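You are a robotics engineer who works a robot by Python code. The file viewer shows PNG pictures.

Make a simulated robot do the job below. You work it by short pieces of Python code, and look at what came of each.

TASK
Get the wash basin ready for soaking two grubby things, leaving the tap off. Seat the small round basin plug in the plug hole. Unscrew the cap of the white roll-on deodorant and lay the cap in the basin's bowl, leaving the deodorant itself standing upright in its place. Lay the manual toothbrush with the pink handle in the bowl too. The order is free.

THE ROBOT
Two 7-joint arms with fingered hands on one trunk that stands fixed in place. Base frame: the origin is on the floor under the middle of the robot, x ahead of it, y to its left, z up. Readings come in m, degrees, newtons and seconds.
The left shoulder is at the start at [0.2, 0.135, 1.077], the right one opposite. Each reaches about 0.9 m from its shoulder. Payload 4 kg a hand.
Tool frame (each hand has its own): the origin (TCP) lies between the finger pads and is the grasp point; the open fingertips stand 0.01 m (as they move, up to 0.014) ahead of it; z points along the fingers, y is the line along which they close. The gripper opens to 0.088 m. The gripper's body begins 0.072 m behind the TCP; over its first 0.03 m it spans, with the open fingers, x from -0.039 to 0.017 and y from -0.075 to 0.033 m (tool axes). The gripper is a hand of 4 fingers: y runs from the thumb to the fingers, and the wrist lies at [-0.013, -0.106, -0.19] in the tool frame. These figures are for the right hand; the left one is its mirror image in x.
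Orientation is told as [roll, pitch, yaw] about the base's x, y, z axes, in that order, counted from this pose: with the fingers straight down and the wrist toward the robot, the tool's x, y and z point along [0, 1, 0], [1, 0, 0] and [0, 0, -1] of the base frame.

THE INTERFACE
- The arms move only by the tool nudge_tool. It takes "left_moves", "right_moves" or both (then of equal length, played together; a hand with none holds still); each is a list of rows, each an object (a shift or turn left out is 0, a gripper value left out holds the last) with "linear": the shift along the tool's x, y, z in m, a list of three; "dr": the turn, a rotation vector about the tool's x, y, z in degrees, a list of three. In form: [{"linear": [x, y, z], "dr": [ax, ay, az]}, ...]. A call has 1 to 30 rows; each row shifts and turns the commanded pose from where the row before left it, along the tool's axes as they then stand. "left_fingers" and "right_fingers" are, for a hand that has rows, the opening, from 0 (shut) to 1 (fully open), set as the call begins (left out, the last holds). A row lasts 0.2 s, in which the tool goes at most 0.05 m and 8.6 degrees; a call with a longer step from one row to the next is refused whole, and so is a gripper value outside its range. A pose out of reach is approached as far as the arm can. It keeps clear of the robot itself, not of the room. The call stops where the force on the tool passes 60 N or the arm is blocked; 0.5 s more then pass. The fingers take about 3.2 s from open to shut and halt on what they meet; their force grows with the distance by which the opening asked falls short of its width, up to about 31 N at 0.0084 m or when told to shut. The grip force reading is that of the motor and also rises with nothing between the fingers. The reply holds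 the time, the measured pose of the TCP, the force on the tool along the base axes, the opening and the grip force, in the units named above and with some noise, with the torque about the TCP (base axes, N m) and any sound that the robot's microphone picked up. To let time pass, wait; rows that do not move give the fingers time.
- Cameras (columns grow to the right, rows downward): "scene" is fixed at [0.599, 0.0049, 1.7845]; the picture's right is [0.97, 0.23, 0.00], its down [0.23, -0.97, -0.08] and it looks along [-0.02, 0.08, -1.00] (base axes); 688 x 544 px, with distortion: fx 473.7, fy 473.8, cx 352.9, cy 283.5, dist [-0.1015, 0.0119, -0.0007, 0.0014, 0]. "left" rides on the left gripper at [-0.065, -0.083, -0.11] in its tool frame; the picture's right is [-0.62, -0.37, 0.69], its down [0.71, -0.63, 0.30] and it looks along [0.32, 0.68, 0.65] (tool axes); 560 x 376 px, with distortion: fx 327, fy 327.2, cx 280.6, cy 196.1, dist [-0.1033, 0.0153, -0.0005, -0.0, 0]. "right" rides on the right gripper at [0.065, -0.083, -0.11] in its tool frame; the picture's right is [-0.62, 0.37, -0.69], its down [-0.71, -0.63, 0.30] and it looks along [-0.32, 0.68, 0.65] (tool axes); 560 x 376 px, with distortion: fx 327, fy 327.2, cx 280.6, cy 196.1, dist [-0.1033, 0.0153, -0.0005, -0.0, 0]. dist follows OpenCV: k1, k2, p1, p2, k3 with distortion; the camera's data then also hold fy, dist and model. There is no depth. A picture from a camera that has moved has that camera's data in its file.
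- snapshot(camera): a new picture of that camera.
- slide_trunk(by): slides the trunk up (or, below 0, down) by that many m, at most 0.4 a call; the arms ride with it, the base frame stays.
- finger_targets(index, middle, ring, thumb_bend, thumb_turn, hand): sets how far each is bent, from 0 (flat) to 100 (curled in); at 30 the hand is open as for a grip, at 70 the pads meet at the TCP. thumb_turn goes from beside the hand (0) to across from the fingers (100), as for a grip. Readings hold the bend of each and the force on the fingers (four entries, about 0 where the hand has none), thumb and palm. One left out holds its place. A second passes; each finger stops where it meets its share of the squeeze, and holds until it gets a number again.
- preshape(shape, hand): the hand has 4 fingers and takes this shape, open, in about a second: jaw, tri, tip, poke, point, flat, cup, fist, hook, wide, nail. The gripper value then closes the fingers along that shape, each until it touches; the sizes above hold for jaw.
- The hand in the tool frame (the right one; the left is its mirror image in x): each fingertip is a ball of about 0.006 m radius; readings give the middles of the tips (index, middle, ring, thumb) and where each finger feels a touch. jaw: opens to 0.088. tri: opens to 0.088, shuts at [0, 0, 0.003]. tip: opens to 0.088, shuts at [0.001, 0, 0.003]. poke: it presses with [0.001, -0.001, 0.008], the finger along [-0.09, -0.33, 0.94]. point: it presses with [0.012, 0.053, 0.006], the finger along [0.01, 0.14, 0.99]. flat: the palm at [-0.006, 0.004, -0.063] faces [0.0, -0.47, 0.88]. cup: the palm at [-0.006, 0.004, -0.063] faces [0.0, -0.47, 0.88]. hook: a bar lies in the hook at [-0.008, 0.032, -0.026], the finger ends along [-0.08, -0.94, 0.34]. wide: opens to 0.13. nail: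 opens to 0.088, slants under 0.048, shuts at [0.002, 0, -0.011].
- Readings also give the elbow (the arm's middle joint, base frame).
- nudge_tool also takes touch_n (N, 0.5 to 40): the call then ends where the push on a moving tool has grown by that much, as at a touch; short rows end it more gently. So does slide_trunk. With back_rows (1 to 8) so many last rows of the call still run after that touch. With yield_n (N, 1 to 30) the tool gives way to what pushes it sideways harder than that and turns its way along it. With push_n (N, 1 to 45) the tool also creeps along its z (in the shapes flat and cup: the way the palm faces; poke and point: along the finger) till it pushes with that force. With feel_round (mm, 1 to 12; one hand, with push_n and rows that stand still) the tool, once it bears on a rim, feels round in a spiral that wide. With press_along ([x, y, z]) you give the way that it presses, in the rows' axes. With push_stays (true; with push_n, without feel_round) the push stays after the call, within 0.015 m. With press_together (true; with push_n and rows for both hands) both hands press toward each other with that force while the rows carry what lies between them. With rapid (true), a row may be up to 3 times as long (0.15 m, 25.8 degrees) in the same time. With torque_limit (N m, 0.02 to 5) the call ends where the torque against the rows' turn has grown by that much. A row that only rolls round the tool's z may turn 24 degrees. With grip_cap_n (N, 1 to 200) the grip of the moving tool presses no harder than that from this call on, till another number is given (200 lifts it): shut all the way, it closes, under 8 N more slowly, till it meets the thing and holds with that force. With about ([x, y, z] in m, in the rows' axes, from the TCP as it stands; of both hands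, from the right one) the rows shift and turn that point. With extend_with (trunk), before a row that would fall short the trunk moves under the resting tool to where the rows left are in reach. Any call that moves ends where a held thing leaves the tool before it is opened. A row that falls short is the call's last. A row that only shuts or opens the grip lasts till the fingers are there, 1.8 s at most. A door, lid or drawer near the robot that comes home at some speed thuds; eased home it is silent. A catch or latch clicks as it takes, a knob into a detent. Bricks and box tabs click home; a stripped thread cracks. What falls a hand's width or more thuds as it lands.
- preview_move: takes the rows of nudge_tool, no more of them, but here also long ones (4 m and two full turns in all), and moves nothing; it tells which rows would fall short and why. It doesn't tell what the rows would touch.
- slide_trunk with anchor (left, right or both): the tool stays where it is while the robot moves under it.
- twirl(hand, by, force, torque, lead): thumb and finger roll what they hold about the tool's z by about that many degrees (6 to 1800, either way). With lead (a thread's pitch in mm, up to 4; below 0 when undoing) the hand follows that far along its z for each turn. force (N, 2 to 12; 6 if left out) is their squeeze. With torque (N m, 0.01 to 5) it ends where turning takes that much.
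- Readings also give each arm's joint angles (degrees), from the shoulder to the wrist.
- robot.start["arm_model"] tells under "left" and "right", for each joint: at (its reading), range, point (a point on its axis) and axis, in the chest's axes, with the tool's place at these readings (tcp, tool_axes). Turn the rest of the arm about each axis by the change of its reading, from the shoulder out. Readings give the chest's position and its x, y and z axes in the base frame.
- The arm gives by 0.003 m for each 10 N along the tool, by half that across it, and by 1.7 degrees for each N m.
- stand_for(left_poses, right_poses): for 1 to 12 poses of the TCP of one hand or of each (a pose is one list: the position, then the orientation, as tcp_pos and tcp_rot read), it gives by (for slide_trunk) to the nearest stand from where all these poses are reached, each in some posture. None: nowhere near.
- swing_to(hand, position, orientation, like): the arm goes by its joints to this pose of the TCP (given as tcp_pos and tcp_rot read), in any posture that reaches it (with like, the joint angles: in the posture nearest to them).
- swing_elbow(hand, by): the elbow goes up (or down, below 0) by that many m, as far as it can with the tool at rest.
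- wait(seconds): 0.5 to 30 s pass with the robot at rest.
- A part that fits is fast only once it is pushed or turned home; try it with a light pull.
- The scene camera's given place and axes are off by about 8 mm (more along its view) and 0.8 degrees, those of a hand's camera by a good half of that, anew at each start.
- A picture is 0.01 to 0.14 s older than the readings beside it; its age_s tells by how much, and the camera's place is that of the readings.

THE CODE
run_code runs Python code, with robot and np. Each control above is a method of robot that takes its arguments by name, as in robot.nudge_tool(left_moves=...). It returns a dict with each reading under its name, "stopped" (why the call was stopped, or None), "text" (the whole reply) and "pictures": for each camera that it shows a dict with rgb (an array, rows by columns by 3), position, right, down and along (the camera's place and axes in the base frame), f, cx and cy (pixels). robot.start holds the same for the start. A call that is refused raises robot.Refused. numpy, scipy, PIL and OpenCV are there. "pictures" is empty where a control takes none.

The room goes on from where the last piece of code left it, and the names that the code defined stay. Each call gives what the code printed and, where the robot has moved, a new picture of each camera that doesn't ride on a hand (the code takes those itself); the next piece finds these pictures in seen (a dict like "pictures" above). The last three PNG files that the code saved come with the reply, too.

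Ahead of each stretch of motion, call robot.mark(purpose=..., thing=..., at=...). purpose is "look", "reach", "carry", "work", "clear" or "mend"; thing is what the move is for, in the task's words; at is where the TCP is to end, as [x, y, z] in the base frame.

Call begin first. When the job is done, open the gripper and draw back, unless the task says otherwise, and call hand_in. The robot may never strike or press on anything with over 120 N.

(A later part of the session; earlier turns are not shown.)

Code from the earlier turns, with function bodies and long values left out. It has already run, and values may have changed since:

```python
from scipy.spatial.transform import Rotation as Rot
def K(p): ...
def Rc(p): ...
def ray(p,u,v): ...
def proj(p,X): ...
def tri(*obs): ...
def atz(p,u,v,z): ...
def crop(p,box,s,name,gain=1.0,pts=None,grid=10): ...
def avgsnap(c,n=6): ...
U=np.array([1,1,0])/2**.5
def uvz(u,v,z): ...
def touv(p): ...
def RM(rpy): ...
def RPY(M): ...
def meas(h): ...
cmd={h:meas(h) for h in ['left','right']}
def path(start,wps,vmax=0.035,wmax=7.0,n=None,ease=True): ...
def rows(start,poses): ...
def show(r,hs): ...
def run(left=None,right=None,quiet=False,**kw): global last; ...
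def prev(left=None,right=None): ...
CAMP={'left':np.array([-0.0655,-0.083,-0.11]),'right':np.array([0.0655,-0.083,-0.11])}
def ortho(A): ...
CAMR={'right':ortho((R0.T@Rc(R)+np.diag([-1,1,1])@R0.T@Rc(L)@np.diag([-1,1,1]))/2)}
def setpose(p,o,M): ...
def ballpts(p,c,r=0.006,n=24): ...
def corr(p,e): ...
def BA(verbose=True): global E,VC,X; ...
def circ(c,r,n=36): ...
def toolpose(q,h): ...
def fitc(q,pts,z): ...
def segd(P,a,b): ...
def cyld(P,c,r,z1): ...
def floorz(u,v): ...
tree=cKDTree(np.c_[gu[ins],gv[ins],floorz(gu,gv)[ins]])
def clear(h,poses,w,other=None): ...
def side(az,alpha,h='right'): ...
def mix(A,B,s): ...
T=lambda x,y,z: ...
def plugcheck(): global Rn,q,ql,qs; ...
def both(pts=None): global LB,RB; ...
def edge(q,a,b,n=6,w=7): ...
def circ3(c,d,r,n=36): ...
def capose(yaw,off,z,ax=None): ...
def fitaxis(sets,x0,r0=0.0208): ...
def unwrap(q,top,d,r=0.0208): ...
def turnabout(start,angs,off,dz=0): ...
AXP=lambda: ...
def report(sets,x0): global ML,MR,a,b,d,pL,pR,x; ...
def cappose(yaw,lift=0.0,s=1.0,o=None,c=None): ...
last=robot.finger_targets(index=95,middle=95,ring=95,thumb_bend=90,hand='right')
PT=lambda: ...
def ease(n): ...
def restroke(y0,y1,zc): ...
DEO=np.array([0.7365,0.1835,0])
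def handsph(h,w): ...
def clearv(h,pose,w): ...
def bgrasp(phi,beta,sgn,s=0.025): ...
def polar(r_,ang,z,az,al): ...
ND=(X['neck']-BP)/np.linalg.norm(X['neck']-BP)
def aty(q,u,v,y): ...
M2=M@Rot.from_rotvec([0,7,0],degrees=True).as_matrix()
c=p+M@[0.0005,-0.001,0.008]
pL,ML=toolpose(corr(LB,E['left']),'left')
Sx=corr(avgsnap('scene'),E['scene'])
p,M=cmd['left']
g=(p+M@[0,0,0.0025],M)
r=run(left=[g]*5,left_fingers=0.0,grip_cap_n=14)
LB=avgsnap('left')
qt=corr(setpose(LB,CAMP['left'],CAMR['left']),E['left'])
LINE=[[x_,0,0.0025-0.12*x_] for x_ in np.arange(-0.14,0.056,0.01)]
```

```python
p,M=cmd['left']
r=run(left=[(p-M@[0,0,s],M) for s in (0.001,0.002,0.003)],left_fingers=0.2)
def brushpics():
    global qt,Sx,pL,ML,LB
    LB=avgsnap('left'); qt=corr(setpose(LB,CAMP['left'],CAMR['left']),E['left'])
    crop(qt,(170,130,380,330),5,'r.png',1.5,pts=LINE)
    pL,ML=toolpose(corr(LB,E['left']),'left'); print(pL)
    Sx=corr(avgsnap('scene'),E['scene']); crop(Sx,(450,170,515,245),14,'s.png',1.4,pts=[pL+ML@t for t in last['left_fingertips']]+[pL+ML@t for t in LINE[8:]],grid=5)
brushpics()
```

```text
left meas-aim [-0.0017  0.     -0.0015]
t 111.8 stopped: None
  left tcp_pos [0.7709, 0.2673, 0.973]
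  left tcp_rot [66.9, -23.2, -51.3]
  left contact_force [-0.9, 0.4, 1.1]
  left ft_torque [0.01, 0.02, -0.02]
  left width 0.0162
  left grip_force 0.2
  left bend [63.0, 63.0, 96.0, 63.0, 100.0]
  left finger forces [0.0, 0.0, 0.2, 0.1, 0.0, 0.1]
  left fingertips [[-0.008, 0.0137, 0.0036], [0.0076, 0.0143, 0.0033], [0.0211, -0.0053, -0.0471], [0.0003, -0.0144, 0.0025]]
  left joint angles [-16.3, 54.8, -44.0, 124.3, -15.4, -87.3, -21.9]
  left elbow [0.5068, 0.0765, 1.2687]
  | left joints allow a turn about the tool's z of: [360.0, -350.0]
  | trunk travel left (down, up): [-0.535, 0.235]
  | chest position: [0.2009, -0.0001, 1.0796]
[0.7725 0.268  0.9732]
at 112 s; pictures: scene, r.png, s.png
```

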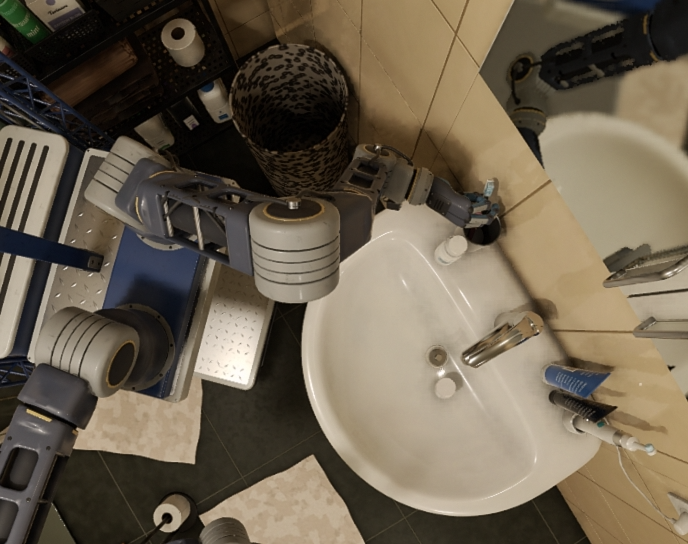

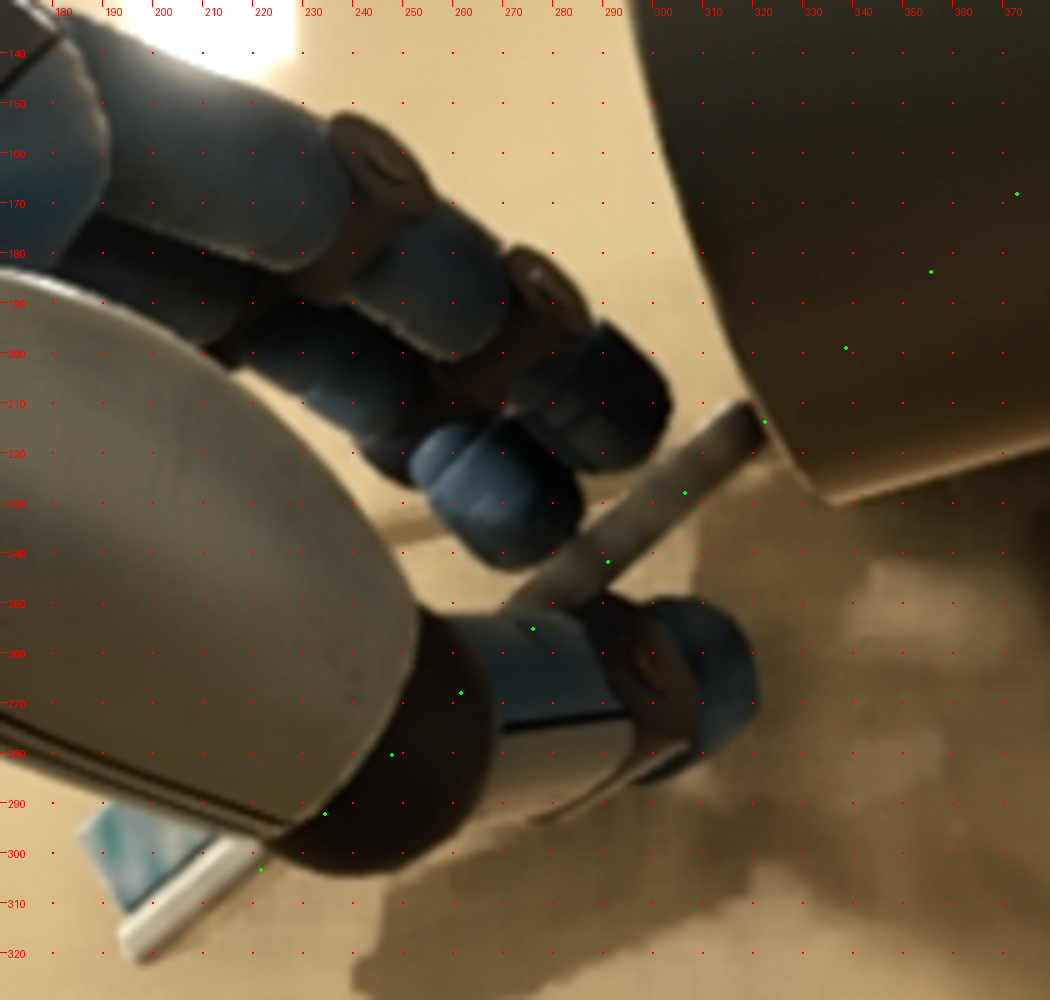

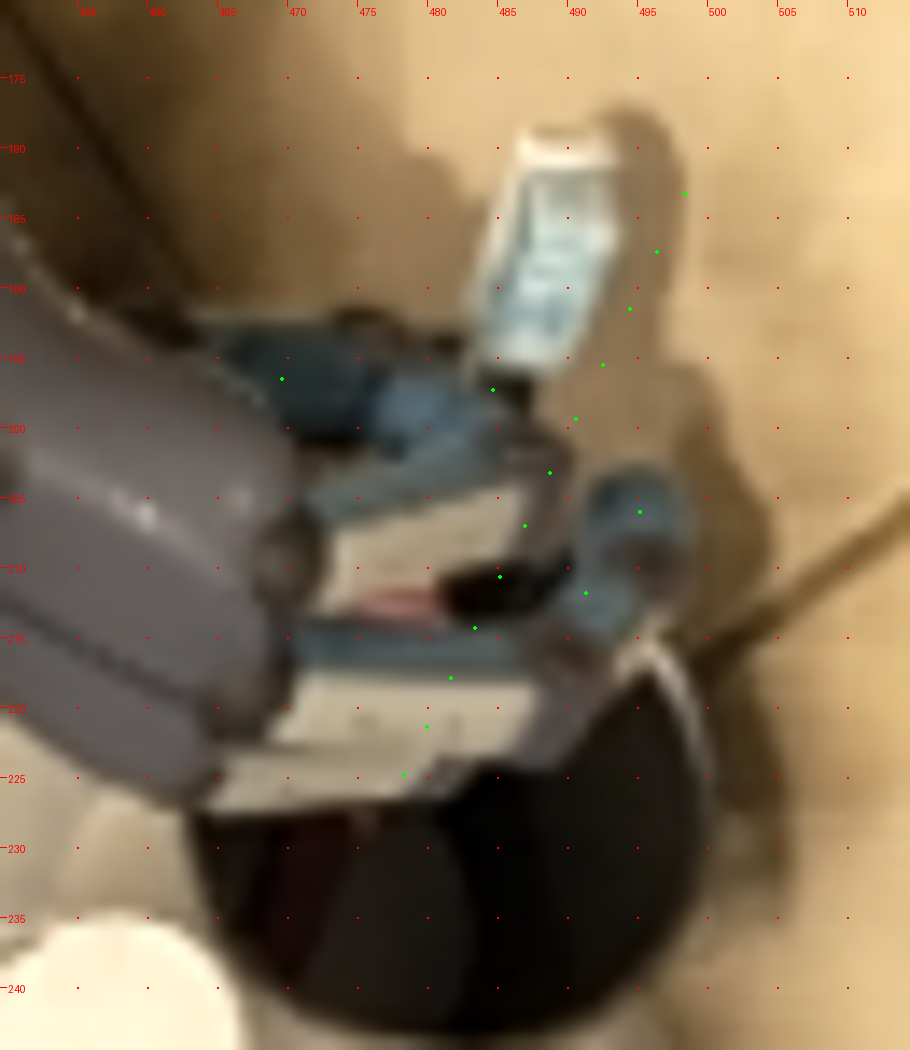

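```python
def plane(q,pts):
    R_=[ray(q,*p) for p in pts]; n=np.linalg.svd(np.array([d for o,d in R_]))[2][-1]; return n,n@R_[0][0]
def line2(pl1,pl2,pL,ML):
    d=np.cross(pl1[0],pl2[0]); d/=np.linalg.norm(d); d*=np.sign(d[2])
    P=np.linalg.solve(np.array([pl1[0],pl2[0],ML[:,0]]),[pl1[1],pl2[1],ML[:,0]@pL]); return ML.T@(P-pL),ML.T@d,np.degrees(np.arccos(abs(pl1[0]@pl2[0])))
q=corr(LB,E['left'])
print(line2(plane(Sx,[(490,180),(484.8,195),(478,212.3),(469.5,235)]),plane(q,[(196,318),(320,213.5),(300,231),(279,249)]),pL,ML))
H=tri((Sx,490,180),(q,196,318)); print(H,ML.T@(H[0]-pL),touv(H[0]))
Pk=tri((Sx,478,212),(q,323,211)); print(Pk,ML.T@(Pk[0]-pL))
print('pink top from the rim height',ML.T@(atz(Sx,478,212,0.9535)-pL))
```

```text
(array([ 0.    , -0.0065, -0.0084]), array([ 0.9827, -0.0157, -0.1843]), np.float64(81.21939750274302))
(array([0.7571, 0.293 , 1.022 ]), [np.float64(0.0001), np.float64(0.0001)]) [ 0.0533 -0.0075 -0.0188] [ 0.7425 -0.3282  1.022 ]
(array([0.7633, 0.2565, 0.9512]), [np.float64(0.0014), np.float64(0.0014)]) [-0.0254 -0.0057 -0.0049]
pink top from the rim height [-0.0246 -0.0035 -0.007 ]
at 112 s; pictures: none, as the robot has not moved
```

```python
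def camat(p,M): return setpose(LB,p+M@qt['position'],M@Rc(qt))
sp=plane(Sx,[(496.3,180),(489.3,198),(486,209.5),(476.5,235)])
p2=pL+0.0005*ML[:,2]
print('try 2 before the last 2.5 mm',line2(sp,plane(camat(p2,ML),[(326,215),(305,234),(283,253),(212,314)]),p2,ML))
M1=ML@Rot.from_rotvec([0,-7,0],degrees=True).as_matrix(); p1=p2-(np.array([0.773,0.2675,0.9743])-[0.7689,0.2644,0.9772])
print('try 1 gripped',line2(sp,plane(camat(p1,M1),[(339,223),(312,243),(213,316.5)]),p1,M1))
sp0=plane(Sx,[(497.5,180.3),(491,196),(483.8,211.5),(473.5,233)])
print('try 1 before',line2(sp0,plane(camat(p1,M1),[(336,218.5),(310,237),(285,257),(215.5,314)]),p1,M1))
```

```text
try 2 before the last 2.5 mm (array([ 0.    , -0.0021,  0.002 ]), array([ 0.9811, -0.0409, -0.1892]), np.float64(80.72705903324761))
try 1 gripped (array([ 0.    , -0.0037,  0.0085]), array([ 0.951 , -0.0418, -0.3064]), np.float64(77.84166423641007))
try 1 before (array([-0.    , -0.0026,  0.0061]), array([ 0.9727, -0.0269, -0.2306]), np.float64(75.58948474871319))
at 112 s; pictures: none, as the robot has not moved
```

```python
p,M=cmd['left']; c=p+M@np.array([0,-0.0065,-0.0084]); nd=M@np.array([0.9827,-0.0157,-0.1843]); c=c-0.001*nd
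ax=np.cross(M[:,0],nd); ang=np.arccos(M[:,0]@nd)
for phi in (0,-10):
    M3=Rot.from_rotvec(nd*np.radians(phi)).as_matrix()@Rot.from_rotvec(ax/np.linalg.norm(ax)*ang*0.75).as_matrix()@M
    g=(c-M3@[0,-0.0012,0.0032],M3); print(phi,g[0],RPY(M3),clearv('left',g,0.017))
r=run(left=path(cmd['left'],[g],n=4))
LINE=[[x_,-0.0012,0.0032-0.045*x_] for x_ in np.arange(-0.14,0.056,0.01)]
brushpics()
```

```text
0 [0.7602 0.2651 0.9753] [ 74.8808 -24.1316 -50.9667] {'wall': (0.022, 'ttip'), 'deo': (0.009, 'palm'), 'cup': (0.016, 'ttip'), 'lever': (0.18, 'fing'), 'head': (0.004, 'tip')}
-10 [0.7597 0.2654 0.9751] [ 79.5262 -25.8998 -61.8311] {'wall': (0.019, 'ttip'), 'deo': (0.012, 'fing'), 'cup': (0.016, 'ttip'), 'lever': (0.184, 'fing'), 'head': (0.005, 'tip')}
left meas-aim [-0.0011  0.0002 -0.0002]
t 113.1 stopped: None
  left tcp_pos [0.7586, 0.2656, 0.9749]
  left tcp_rot [79.2, -25.7, -61.9]
  left contact_force [0.3, 0.2, 0.3]
  left ft_torque [-0.01, -0.02, 0.0]
  left width 0.0162
  left grip_force 0.0
  left bend [62.0, 63.0, 95.0, 63.0, 100.0]
  left finger forces [0.0, 0.0, 0.1, 0.0, 0.0, 0.0]
  left fingertips [[-0.008, 0.0137, 0.0036], [0.0076, 0.0143, 0.0033], [0.0211, -0.0053, -0.0471], [0.0002, -0.0164, 0.0023]]
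  left joint angles [-12.4, 61.1, -42.1, 124.1, -12.6, -105.7, -27.3]
  left elbow [0.5232, 0.0888, 1.2291]
  | left joints allow a turn about the tool's z of: [230.0, -350.0]
  | trunk travel left (down, up): [-0.535, 0.235]
  | chest position: [0.201, -0.0001, 1.0796]
[0.7597 0.2657 0.9744]
at 113 s; pictures: scene, r.png, s.png
```

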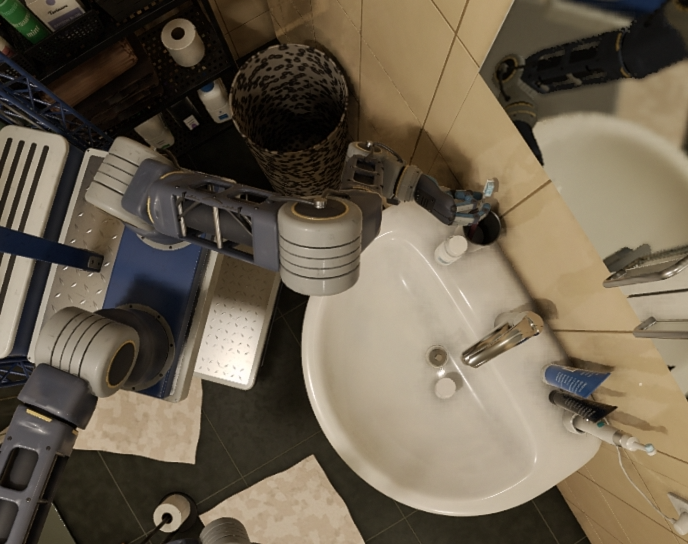

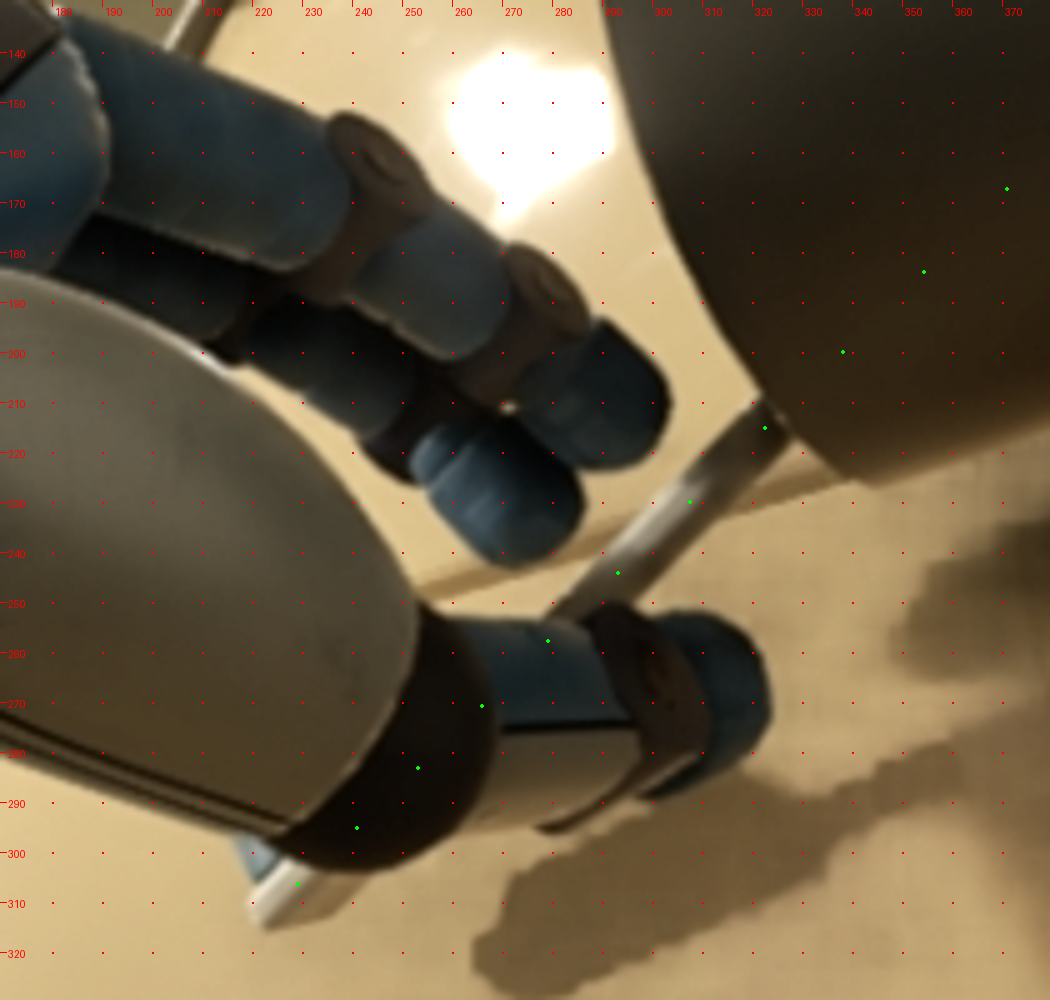

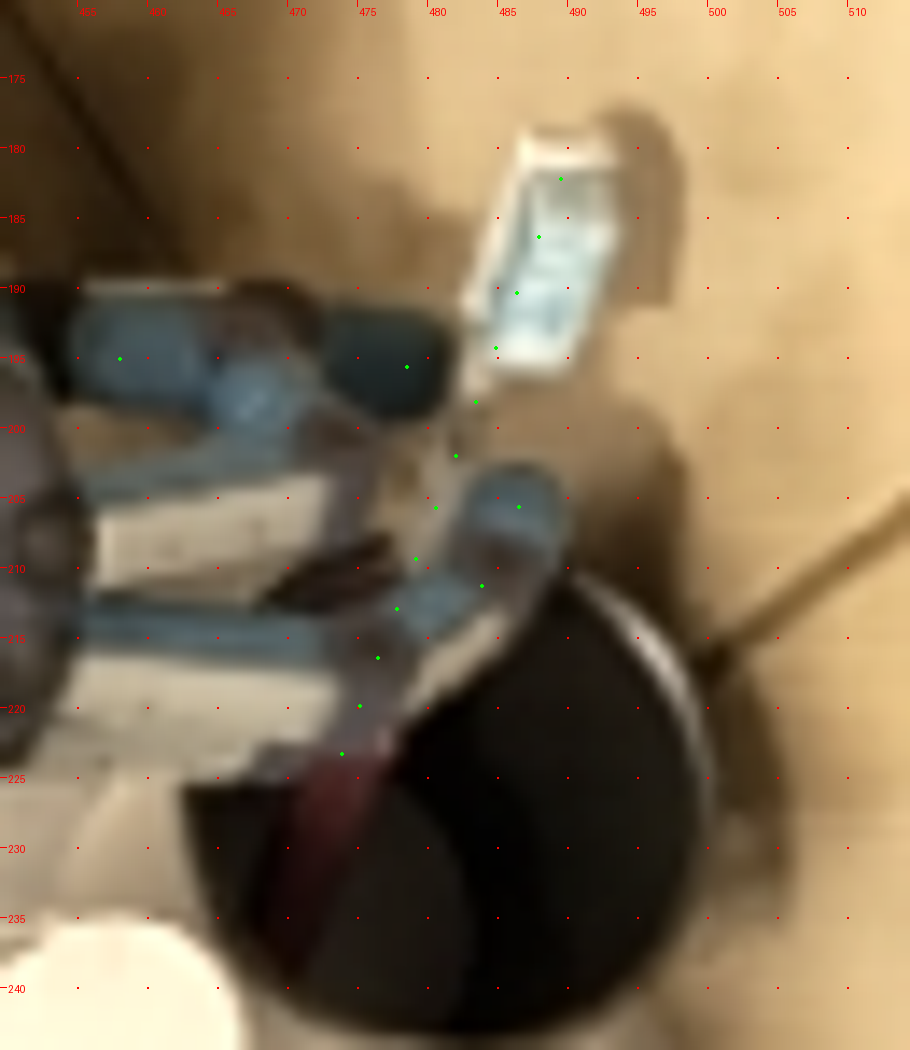

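```python
r=run(left=[cmd['left']]*2,left_fingers=0.0,grip_cap_n=7.5)
brushpics()
```

```text
left meas-aim [-0.001   0.0001  0.0001]
t 114.7 stopped: None
  left tcp_pos [0.7587, 0.2655, 0.9752]
  left tcp_rot [79.2, -25.7, -61.9]
  left contact_force [0.0, -0.1, 0.6]
  left ft_torque [-0.05, -0.02, 0.0]
  left width 0.0
  left grip_force 7.0
  left bend [68.0, 69.0, 99.0, 70.0, 100.0]
  left finger forces [3.9, 3.0, 0.1, 0.0, 6.8, 0.0]
  left fingertips [[-0.0069, 0.0074, 0.0041], [0.0071, 0.007, 0.0027], [0.0207, -0.0067, -0.0513], [0.0003, -0.0058, 0.0031]]
  left joint angles [-12.4, 61.1, -42.2, 124.1, -12.6, -105.6, -27.3]
  left elbow [0.5232, 0.0888, 1.2291]
  | left_mean force: [0.12, 0.16, 0.35]
  | left_touch: [[-0.0078, 0.0026, 0.0039], [0.0066, 0.003, 0.0029], -, [0.0003, -0.0025, 0.0034]]
  | right_mean force: [-0.04, -0.29, -0.05]
  | left joints allow a turn about the tool's z of: [230.0, -350.0]
  | trunk travel left (down, up): [-0.535, 0.235]
  | chest position: [0.2009, -0.0001, 1.0796]
[0.7599 0.2656 0.9748]
at 115 s; pictures: scene, r.png, s.png
```

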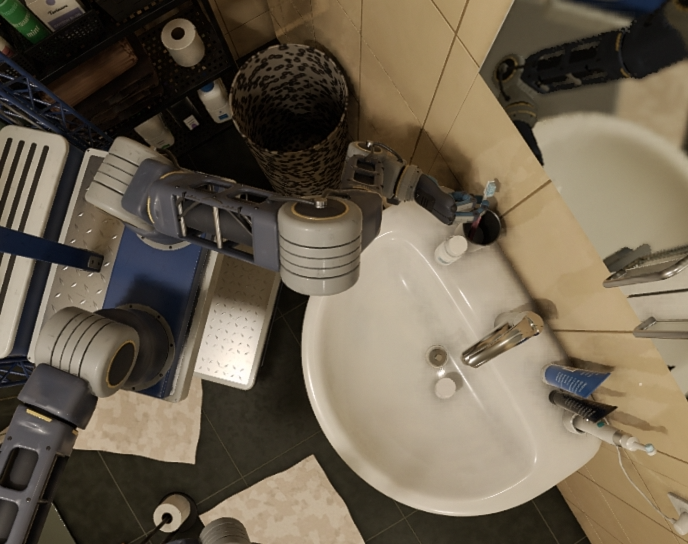

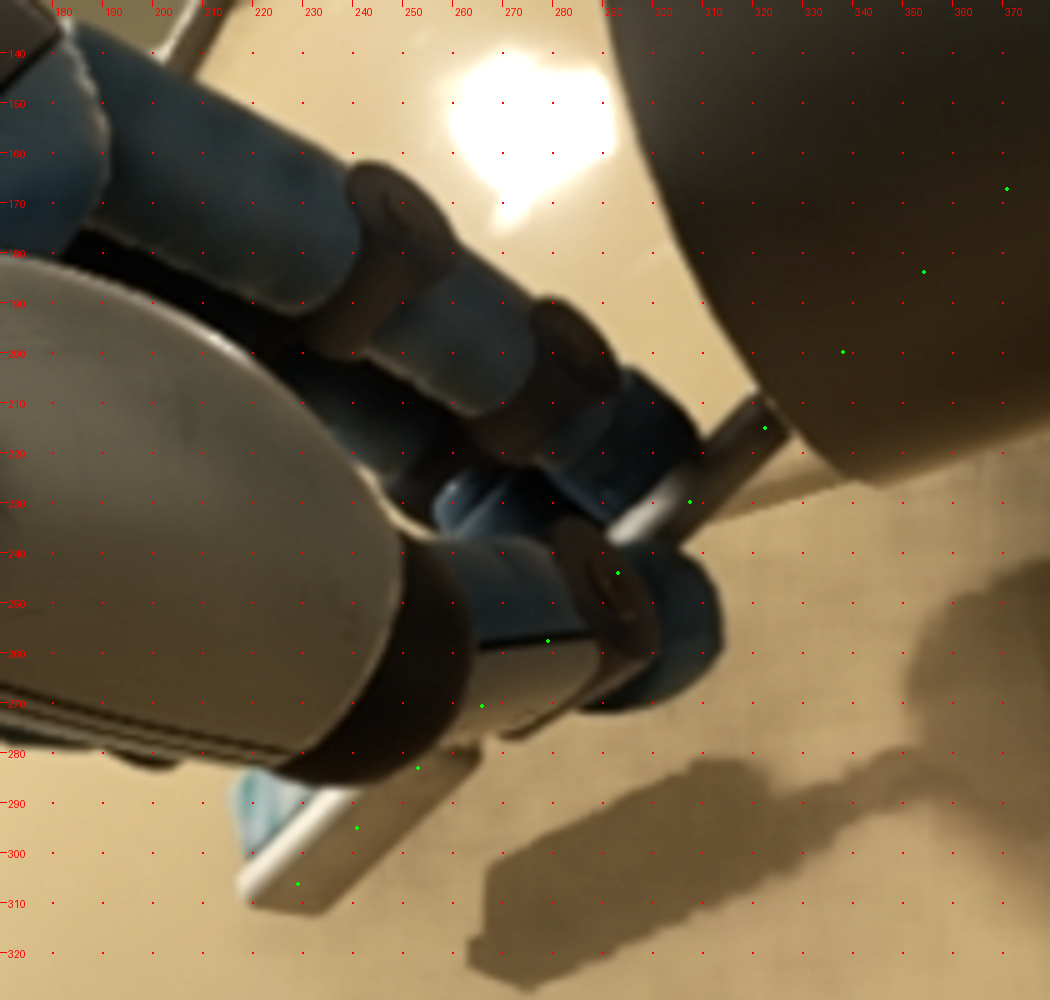

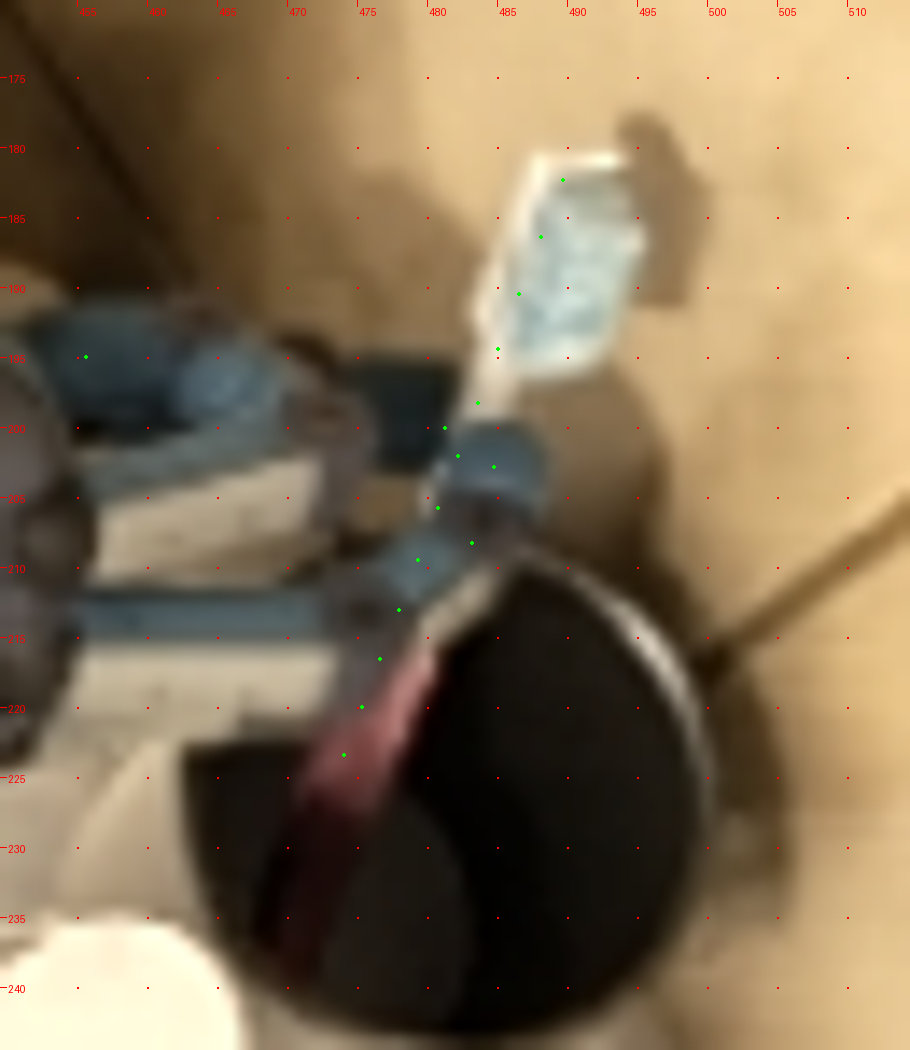

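```python
p,M=cmd['left']; MB=RM([0,0,36])@Rot.from_rotvec([0,-2.5,0],degrees=True).as_matrix()
BL=np.array([[x_,0,0.0032-0.045*x_] for x_ in np.arange(-0.14,0.056,0.005)])
print('brush dir at the end',MB@[1,0,-0.045])
CAPP=uvz(0.523,-0.644,0); print(touv(atz(Sx,446,389,0.76)))
def bclear(poses):
    best={}
    for i,(p_,M_) in enumerate(poses):
        P=p_+BL@M_.T; Q=touv(P); rr=np.linalg.norm(P[:,:2]-X['cup'][:2],axis=1)
        D={'wall':0.757-Q[:,0],'basin':tree.query(Q)[0],'spout':segd(Q,[0.572,-0.578,0.918],[0.68,-0.578,0.90])-0.02,'lever':segd(Q,[0.57,-0.578,0.978],[0.68,-0.578,0.97])-0.016,'deo':cyld(P,DEO,0.021,0.978),
           'cuprim':np.hypot(rr-0.034,np.maximum(P[:,2]-0.951,0)) if i>0 else rr*0+1,'cap':cyld(P,CAPP,0.025,0.765),'plug':cyld(P,X['hole'],0.023,0.736)}
        for k,d_ in D.items():
            v=d_.min()-0.006
            if k not in best or v<best[k][0]: best[k]=(round(float(v),3),i)
    print('brush',best)
W=[(p+[-0.010,0.012,0.112],M),(p+[-0.055,0.0,0.148],mix(M,MB,0.12)),(uvz(0.575,-0.375,1.09),mix(M,MB,0.5)),(uvz(0.48,-0.46,0.92),mix(M,MB,0.9)),(uvz(0.487,-0.52,0.768),MB)]
pl=path(cmd['left'],W,vmax=0.028,wmax=6); print(len(pl),max(np.linalg.norm(r_['dr']) for r_ in rows(cmd['left'],pl)))
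clear('left',pl,0.004); bclear(pl)
print([round(float(np.linalg.norm(p_+M_@[0.013,-0.106,-0.19]-[0.2,0.135,1.079])),2) for p_,M_ in pl])
pv=prev(left=pl[:30] if len(pl)<=30 else pl[1::2])
```

```text
brush dir at the end [-0.5884  0.8098  0.0013]
[ 0.5211 -0.6402  0.76  ]
31 5.386567140546736
left {'wall': (0.019, 'ttip', 4), 'basin': (0.029, 'ttip', 30), 'spout': (0.072, 'palm', 27), 'lever': (0.093, 'palm', 25), 'tap': (0.138, 'fing', 30), 'deo': (0.02, 'fing', 0), 'cup': (0.026, 'tip', 0), 'brush': (0.0, 'ttip', 0), 'plug': (0.062, 'fing', 30)}
brush {'wall': (0.008, 4), 'basin': (0.01, 0), 'spout': (0.092, 23), 'lever': (0.092, 17), 'deo': (0.006, 5), 'cuprim': (0.004, 1), 'cap': (0.024, 30), 'plug': (0.047, 30)}
[0.38, 0.38, 0.37, 0.37, 0.37, 0.36, 0.33, 0.31, 0.3, 0.29, 0.29, 0.29, 0.29, 0.3, 0.31, 0.32, 0.32, 0.33, 0.34, 0.35, 0.36, 0.37, 0.38, 0.39, 0.41, 0.42, 0.43, 0.44, 0.46, 0.47, 0.48]
every row is in reach
left fingertips at the last pose, as now bent (base frame): [[0.717, -0.022, 0.774], [0.708, -0.011, 0.774], [0.688, -0.006, 0.828], [0.702, -0.024, 0.775]]
at 115 s; pictures: scene
```

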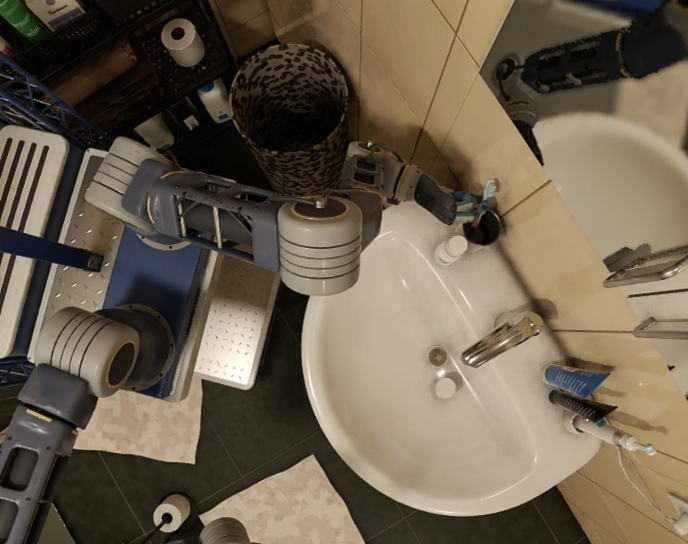

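```python
robot.mark(purpose='carry',thing='toothbrush with the pink handle',at=[0.712,-0.023,0.738])
p,M=cmd['left']; MG=M
pl=path(cmd['left'],[(p+[-0.011,0.009,0.105],M),(p+[-0.027,0.008,0.148],mix(M,MB,0.06))],vmax=0.024,wmax=6); print(len(pl)); bclear(pl); clear('left',pl,0.004)
pv=prev(left=pl); assert 'every row is in reach' in pv['text']
r=run(left=pl)
LB=avgsnap('left'); qt=corr(setpose(LB,CAMP['left'],CAMR['left']),E['left'])
crop(qt,(0,0,560,376),2,'l.png',1.3,pts=BL[::2],grid=20)
```

```text
9
brush {'wall': (0.009, 0), 'basin': (0.006, 0), 'spout': (0.153, 1), 'lever': (0.167, 4), 'deo': (0.006, 6), 'cuprim': (0.003, 1), 'cap': (0.279, 0), 'plug': (0.231, 0)}
left {'wall': (0.02, 'ttip', 0), 'basin': (0.034, 'cam', 0), 'spout': (0.203, 'fing', 0), 'lever': (0.189, 'fing', 0), 'tap': (0.174, 'fing', 0), 'deo': (0.017, 'fing', 0), 'cup': (0.022, 'tip', 0), 'brush': (0.001, 'ttip', 0), 'plug': (0.337, 'cam', 0)}
every row is in reach
left fingertips at the last pose, as now bent (base frame): [[0.739, 0.267, 1.119], [0.738, 0.274, 1.131], [0.684, 0.268, 1.15], [0.732, 0.28, 1.119]]
left meas-aim [ 0.0016 -0.0002 -0.0022]
t 116.9 stopped: None
  left tcp_pos [0.7343, 0.2732, 1.1209]
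  left tcp_rot [74.6, -28.5, -55.7]
  left contact_force [0.1, 0.6, 0.4]
  left ft_torque [-0.01, 0.0, -0.01]
  left width 0.0
  left grip_force 7.5
  left bend [68.0, 69.0, 100.0, 70.0, 100.0]
  left finger forces [3.5, 3.4, 0.0, 0.1, 7.0, 0.0]
  left fingertips [[-0.0069, 0.0074, 0.0041], [0.0071, 0.007, 0.0027], [0.0213, -0.0039, -0.0546], [0.0003, -0.0058, 0.0031]]
  left joint angles [-23.1, 35.7, -57.2, 131.8, -25.4, -86.7, -20.3]
  left elbow [0.4209, 0.0742, 1.3591]
  | left_touch: [[-0.0068, 0.0032, 0.0038], [0.0067, 0.0025, 0.0028], -, [-0.0001, -0.0026, 0.0034]]
  | left joints allow a turn about the tool's z of: [360.0, -360.0]
  | trunk travel left (down, up): [-0.535, 0.235]
  | chest position: [0.2008, -0.0001, 1.0794]
at 117 s; pictures: scene, l.png
```

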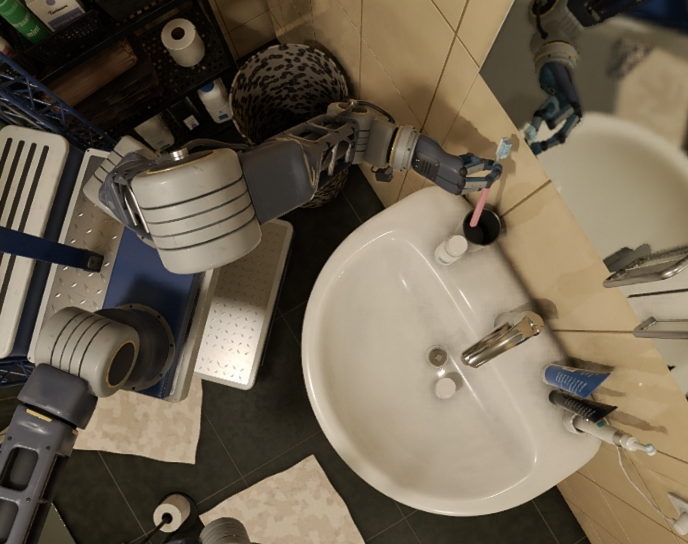

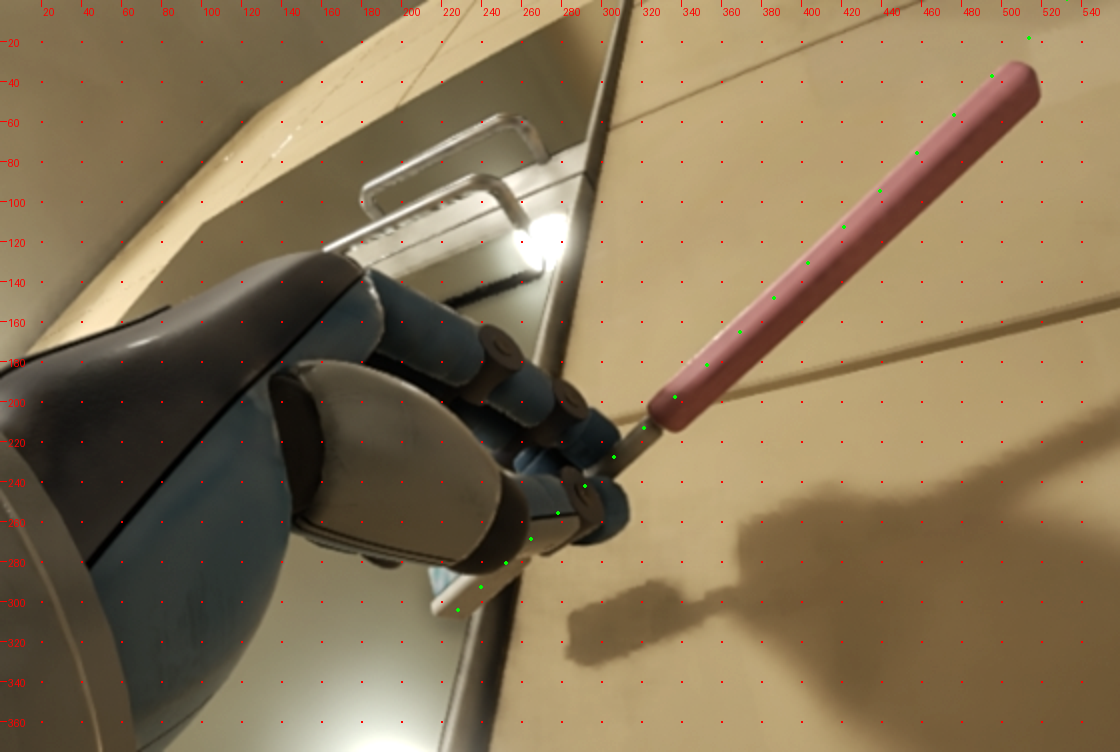

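```python
BL=np.array([[x_,0,0.0032-0.07*x_] for x_ in np.arange(-0.128,0.056,0.005)])
MB=RM([0,0,36])@Rot.from_rotvec([0,-4,0],degrees=True).as_matrix()
cmd['left']=((cmd['left'][0]+meas('left')[0])/2,cmd['left'][1])
W=[(uvz(0.665,-0.34,1.122),mix(MG,MB,0.22)),(uvz(0.58,-0.38,1.08),mix(MG,MB,0.52)),(uvz(0.485,-0.465,0.92),mix(MG,MB,0.9)),(uvz(0.488,-0.525,0.762),MB)]
pl=path(cmd['left'],W,vmax=0.028,wmax=6); print(len(pl)); clear('left',pl,0.004); bclear(pl)
pv=prev(left=pl); assert 'every row is in reach' in pv['text']
r=run(left=pl)
LB=avgsnap('left'); qt=corr(setpose(LB,CAMP['left'],CAMR['left']),E['left'])
crop(qt,(0,0,560,376),2,'l.png',1.0,pts=BL[::2],grid=20)
Sx=corr(avgsnap('scene'),E['scene']); crop(Sx,(340,290,490,430),6,'s.png',1.0)
```

```text
26
left {'wall': (0.04, 'tip', 0), 'basin': (0.025, 'ttip', 25), 'spout': (0.068, 'palm', 22), 'lever': (0.088, 'palm', 20), 'tap': (0.136, 'fing', 25), 'deo': (0.096, 'tip', 12), 'cup': (0.149, 'tip', 11), 'brush': (0.095, 'ttip', 0), 'plug': (0.055, 'fing', 25)}
brush {'wall': (0.026, 0), 'basin': (0.015, 25), 'spout': (0.086, 18), 'lever': (0.084, 12), 'deo': (0.028, 0), 'cuprim': (0.062, 1), 'cap': (0.022, 25), 'plug': (0.043, 25)}
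every row is in reach
left fingertips at the last pose, as now bent (base frame): [[0.723, -0.027, 0.76], [0.715, -0.016, 0.76], [0.696, -0.008, 0.817], [0.709, -0.029, 0.76]]
left meas-aim [-0.005   0.002   0.0013]
t 122.4 stopped: None
  left tcp_pos [0.7113, -0.0242, 0.7633]
  left tcp_rot [-3.8, 0.1, 35.9]
  left contact_force [-1.1, 0.0, -1.1]
  left ft_torque [0.05, -0.02, 0.0]
  left width 0.0
  left grip_force 7.4
  left bend [68.0, 69.0, 100.0, 70.0, 100.0]
  left finger forces [3.6, 3.3, 0.0, 0.0, 6.9, 0.1]
  left fingertips [[-0.0069, 0.0074, 0.0041], [0.0071, 0.007, 0.0027], [0.0213, -0.0039, -0.0546], [0.0003, -0.0058, 0.0031]]
  left joint angles [-52.5, 64.2, -34.7, 105.1, 107.8, -4.0, -31.6]
  left elbow [0.4231, -0.1219, 1.2096]
  | left_touch: [[-0.0067, 0.0039, 0.0042], [0.007, 0.0034, 0.0029], -, [-0.0001, -0.0023, 0.0031]]
  | left joints allow a turn about the tool's z of: [0.0, -290.0]
  | trunk travel left (down, up): [-0.535, 0.235]
  | chest position: [0.2009, -0.0005, 1.0802]
at 122 s; pictures: scene, l.png, s.png
```

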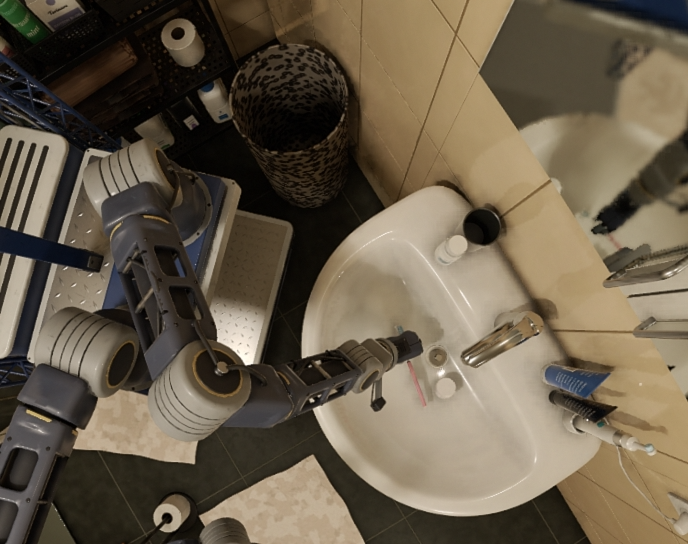

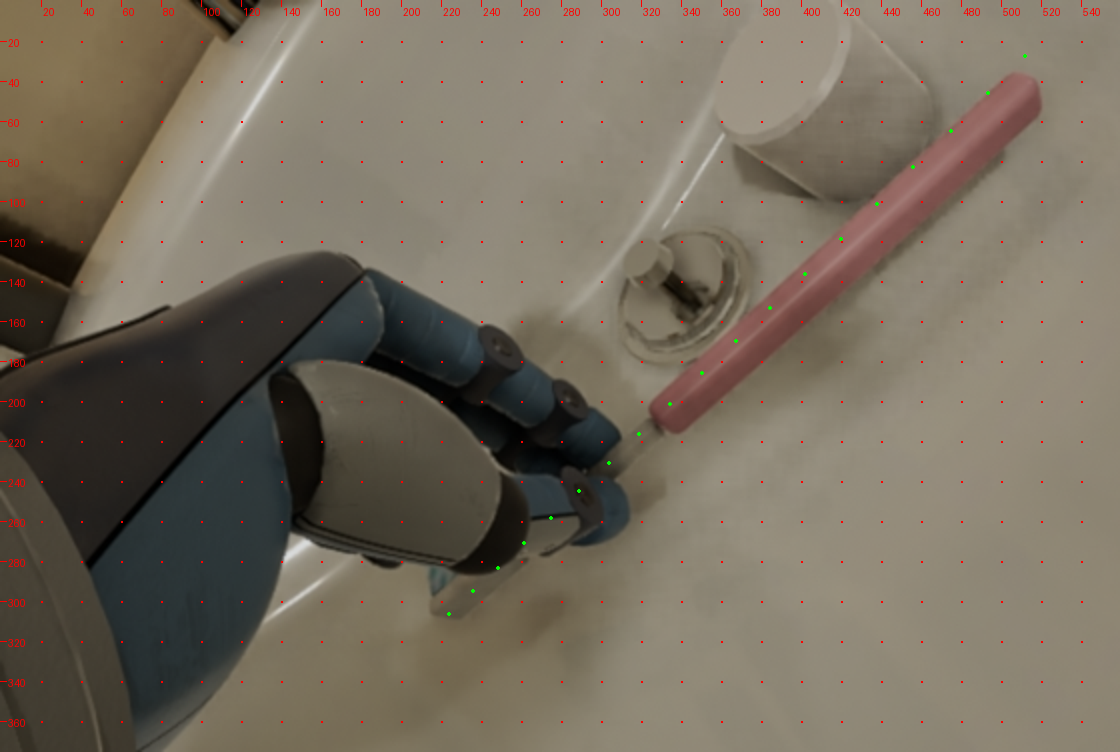

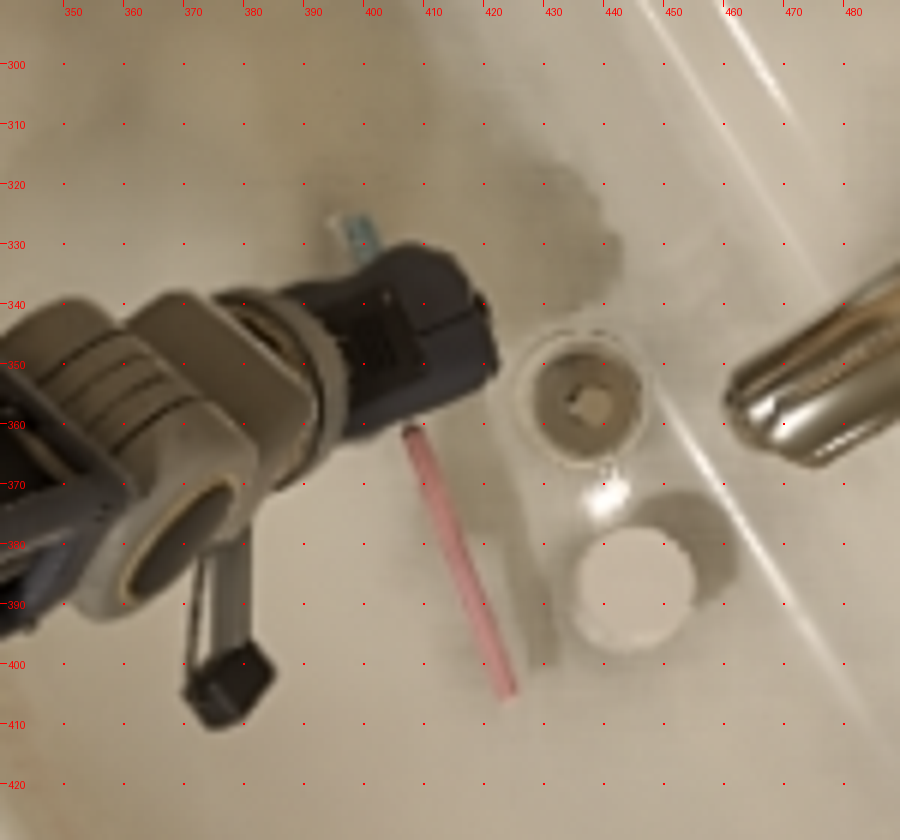

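```python
cmd['left']=(meas('left')[0],MB); p,M=cmd['left']
zs=[0.003,0.007,0.011]+list(np.arange(0.014,0.038,0.0025))
r=run(left=[(p-[0,0,z]+0.005*U*min(1,z/0.011),M) for z in zs],touch_n=1.5)
LB=avgsnap('left'); qt=corr(setpose(LB,CAMP['left'],CAMR['left']),E['left'])
crop(qt,(0,0,560,376),2,'l.png',1.2,pts=BL[::2],grid=20)
Sx=corr(avgsnap('scene'),E['scene']); crop(Sx,(340,290,490,430),6,'s.png',1.0)
```

```text
left meas-aim [ 0.0011 -0.0017  0.0086]
t 125.2 stopped: stopped in row 11 (left hand): the force on the tool changed by as much as was asked; the commanded pose now lies on the row's line, as far along as the tool got
  left tcp_pos [0.7159, -0.0224, 0.7354]
  left tcp_rot [-3.8, 0.0, 35.9]
  left contact_force [0.5, 0.3, 0.1]
  left ft_torque [-0.02, 0.0, 0.01]
  left width 0.0022
  left grip_force 7.3
  left bend [70.0, 70.0, 100.0, 70.0, 100.0]
  left finger forces [4.0, 3.4, 0.0, 0.1, 7.2, 0.0]
  left fingertips [[-0.0072, 0.0067, 0.003], [0.0082, 0.0066, 0.0038], [0.0213, -0.0039, -0.0546], [-0.0013, -0.0067, 0.0017]]
  left joint angles [-54.2, 70.3, -38.0, 102.5, 108.4, -0.1, -28.1]
  left elbow [0.421, -0.1348, 1.1746]
  | left_touch: [[-0.007, 0.0024, 0.0034], [0.0077, 0.0026, 0.0033], -, [0.0005, -0.0021, 0.0025]]
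  | left joints allow a turn about the tool's z of: [0.0, 0.0]
  | trunk travel left (down, up): [-0.535, 0.235]
  | chest position: [0.2009, -0.0005, 1.0802]
  | stopped in row 11 (left hand): the force on the tool changed by as much as was asked; the commanded pose now lies on the row's line, as far along as the tool got
at 125 s; pictures: scene, l.png, s.png
```

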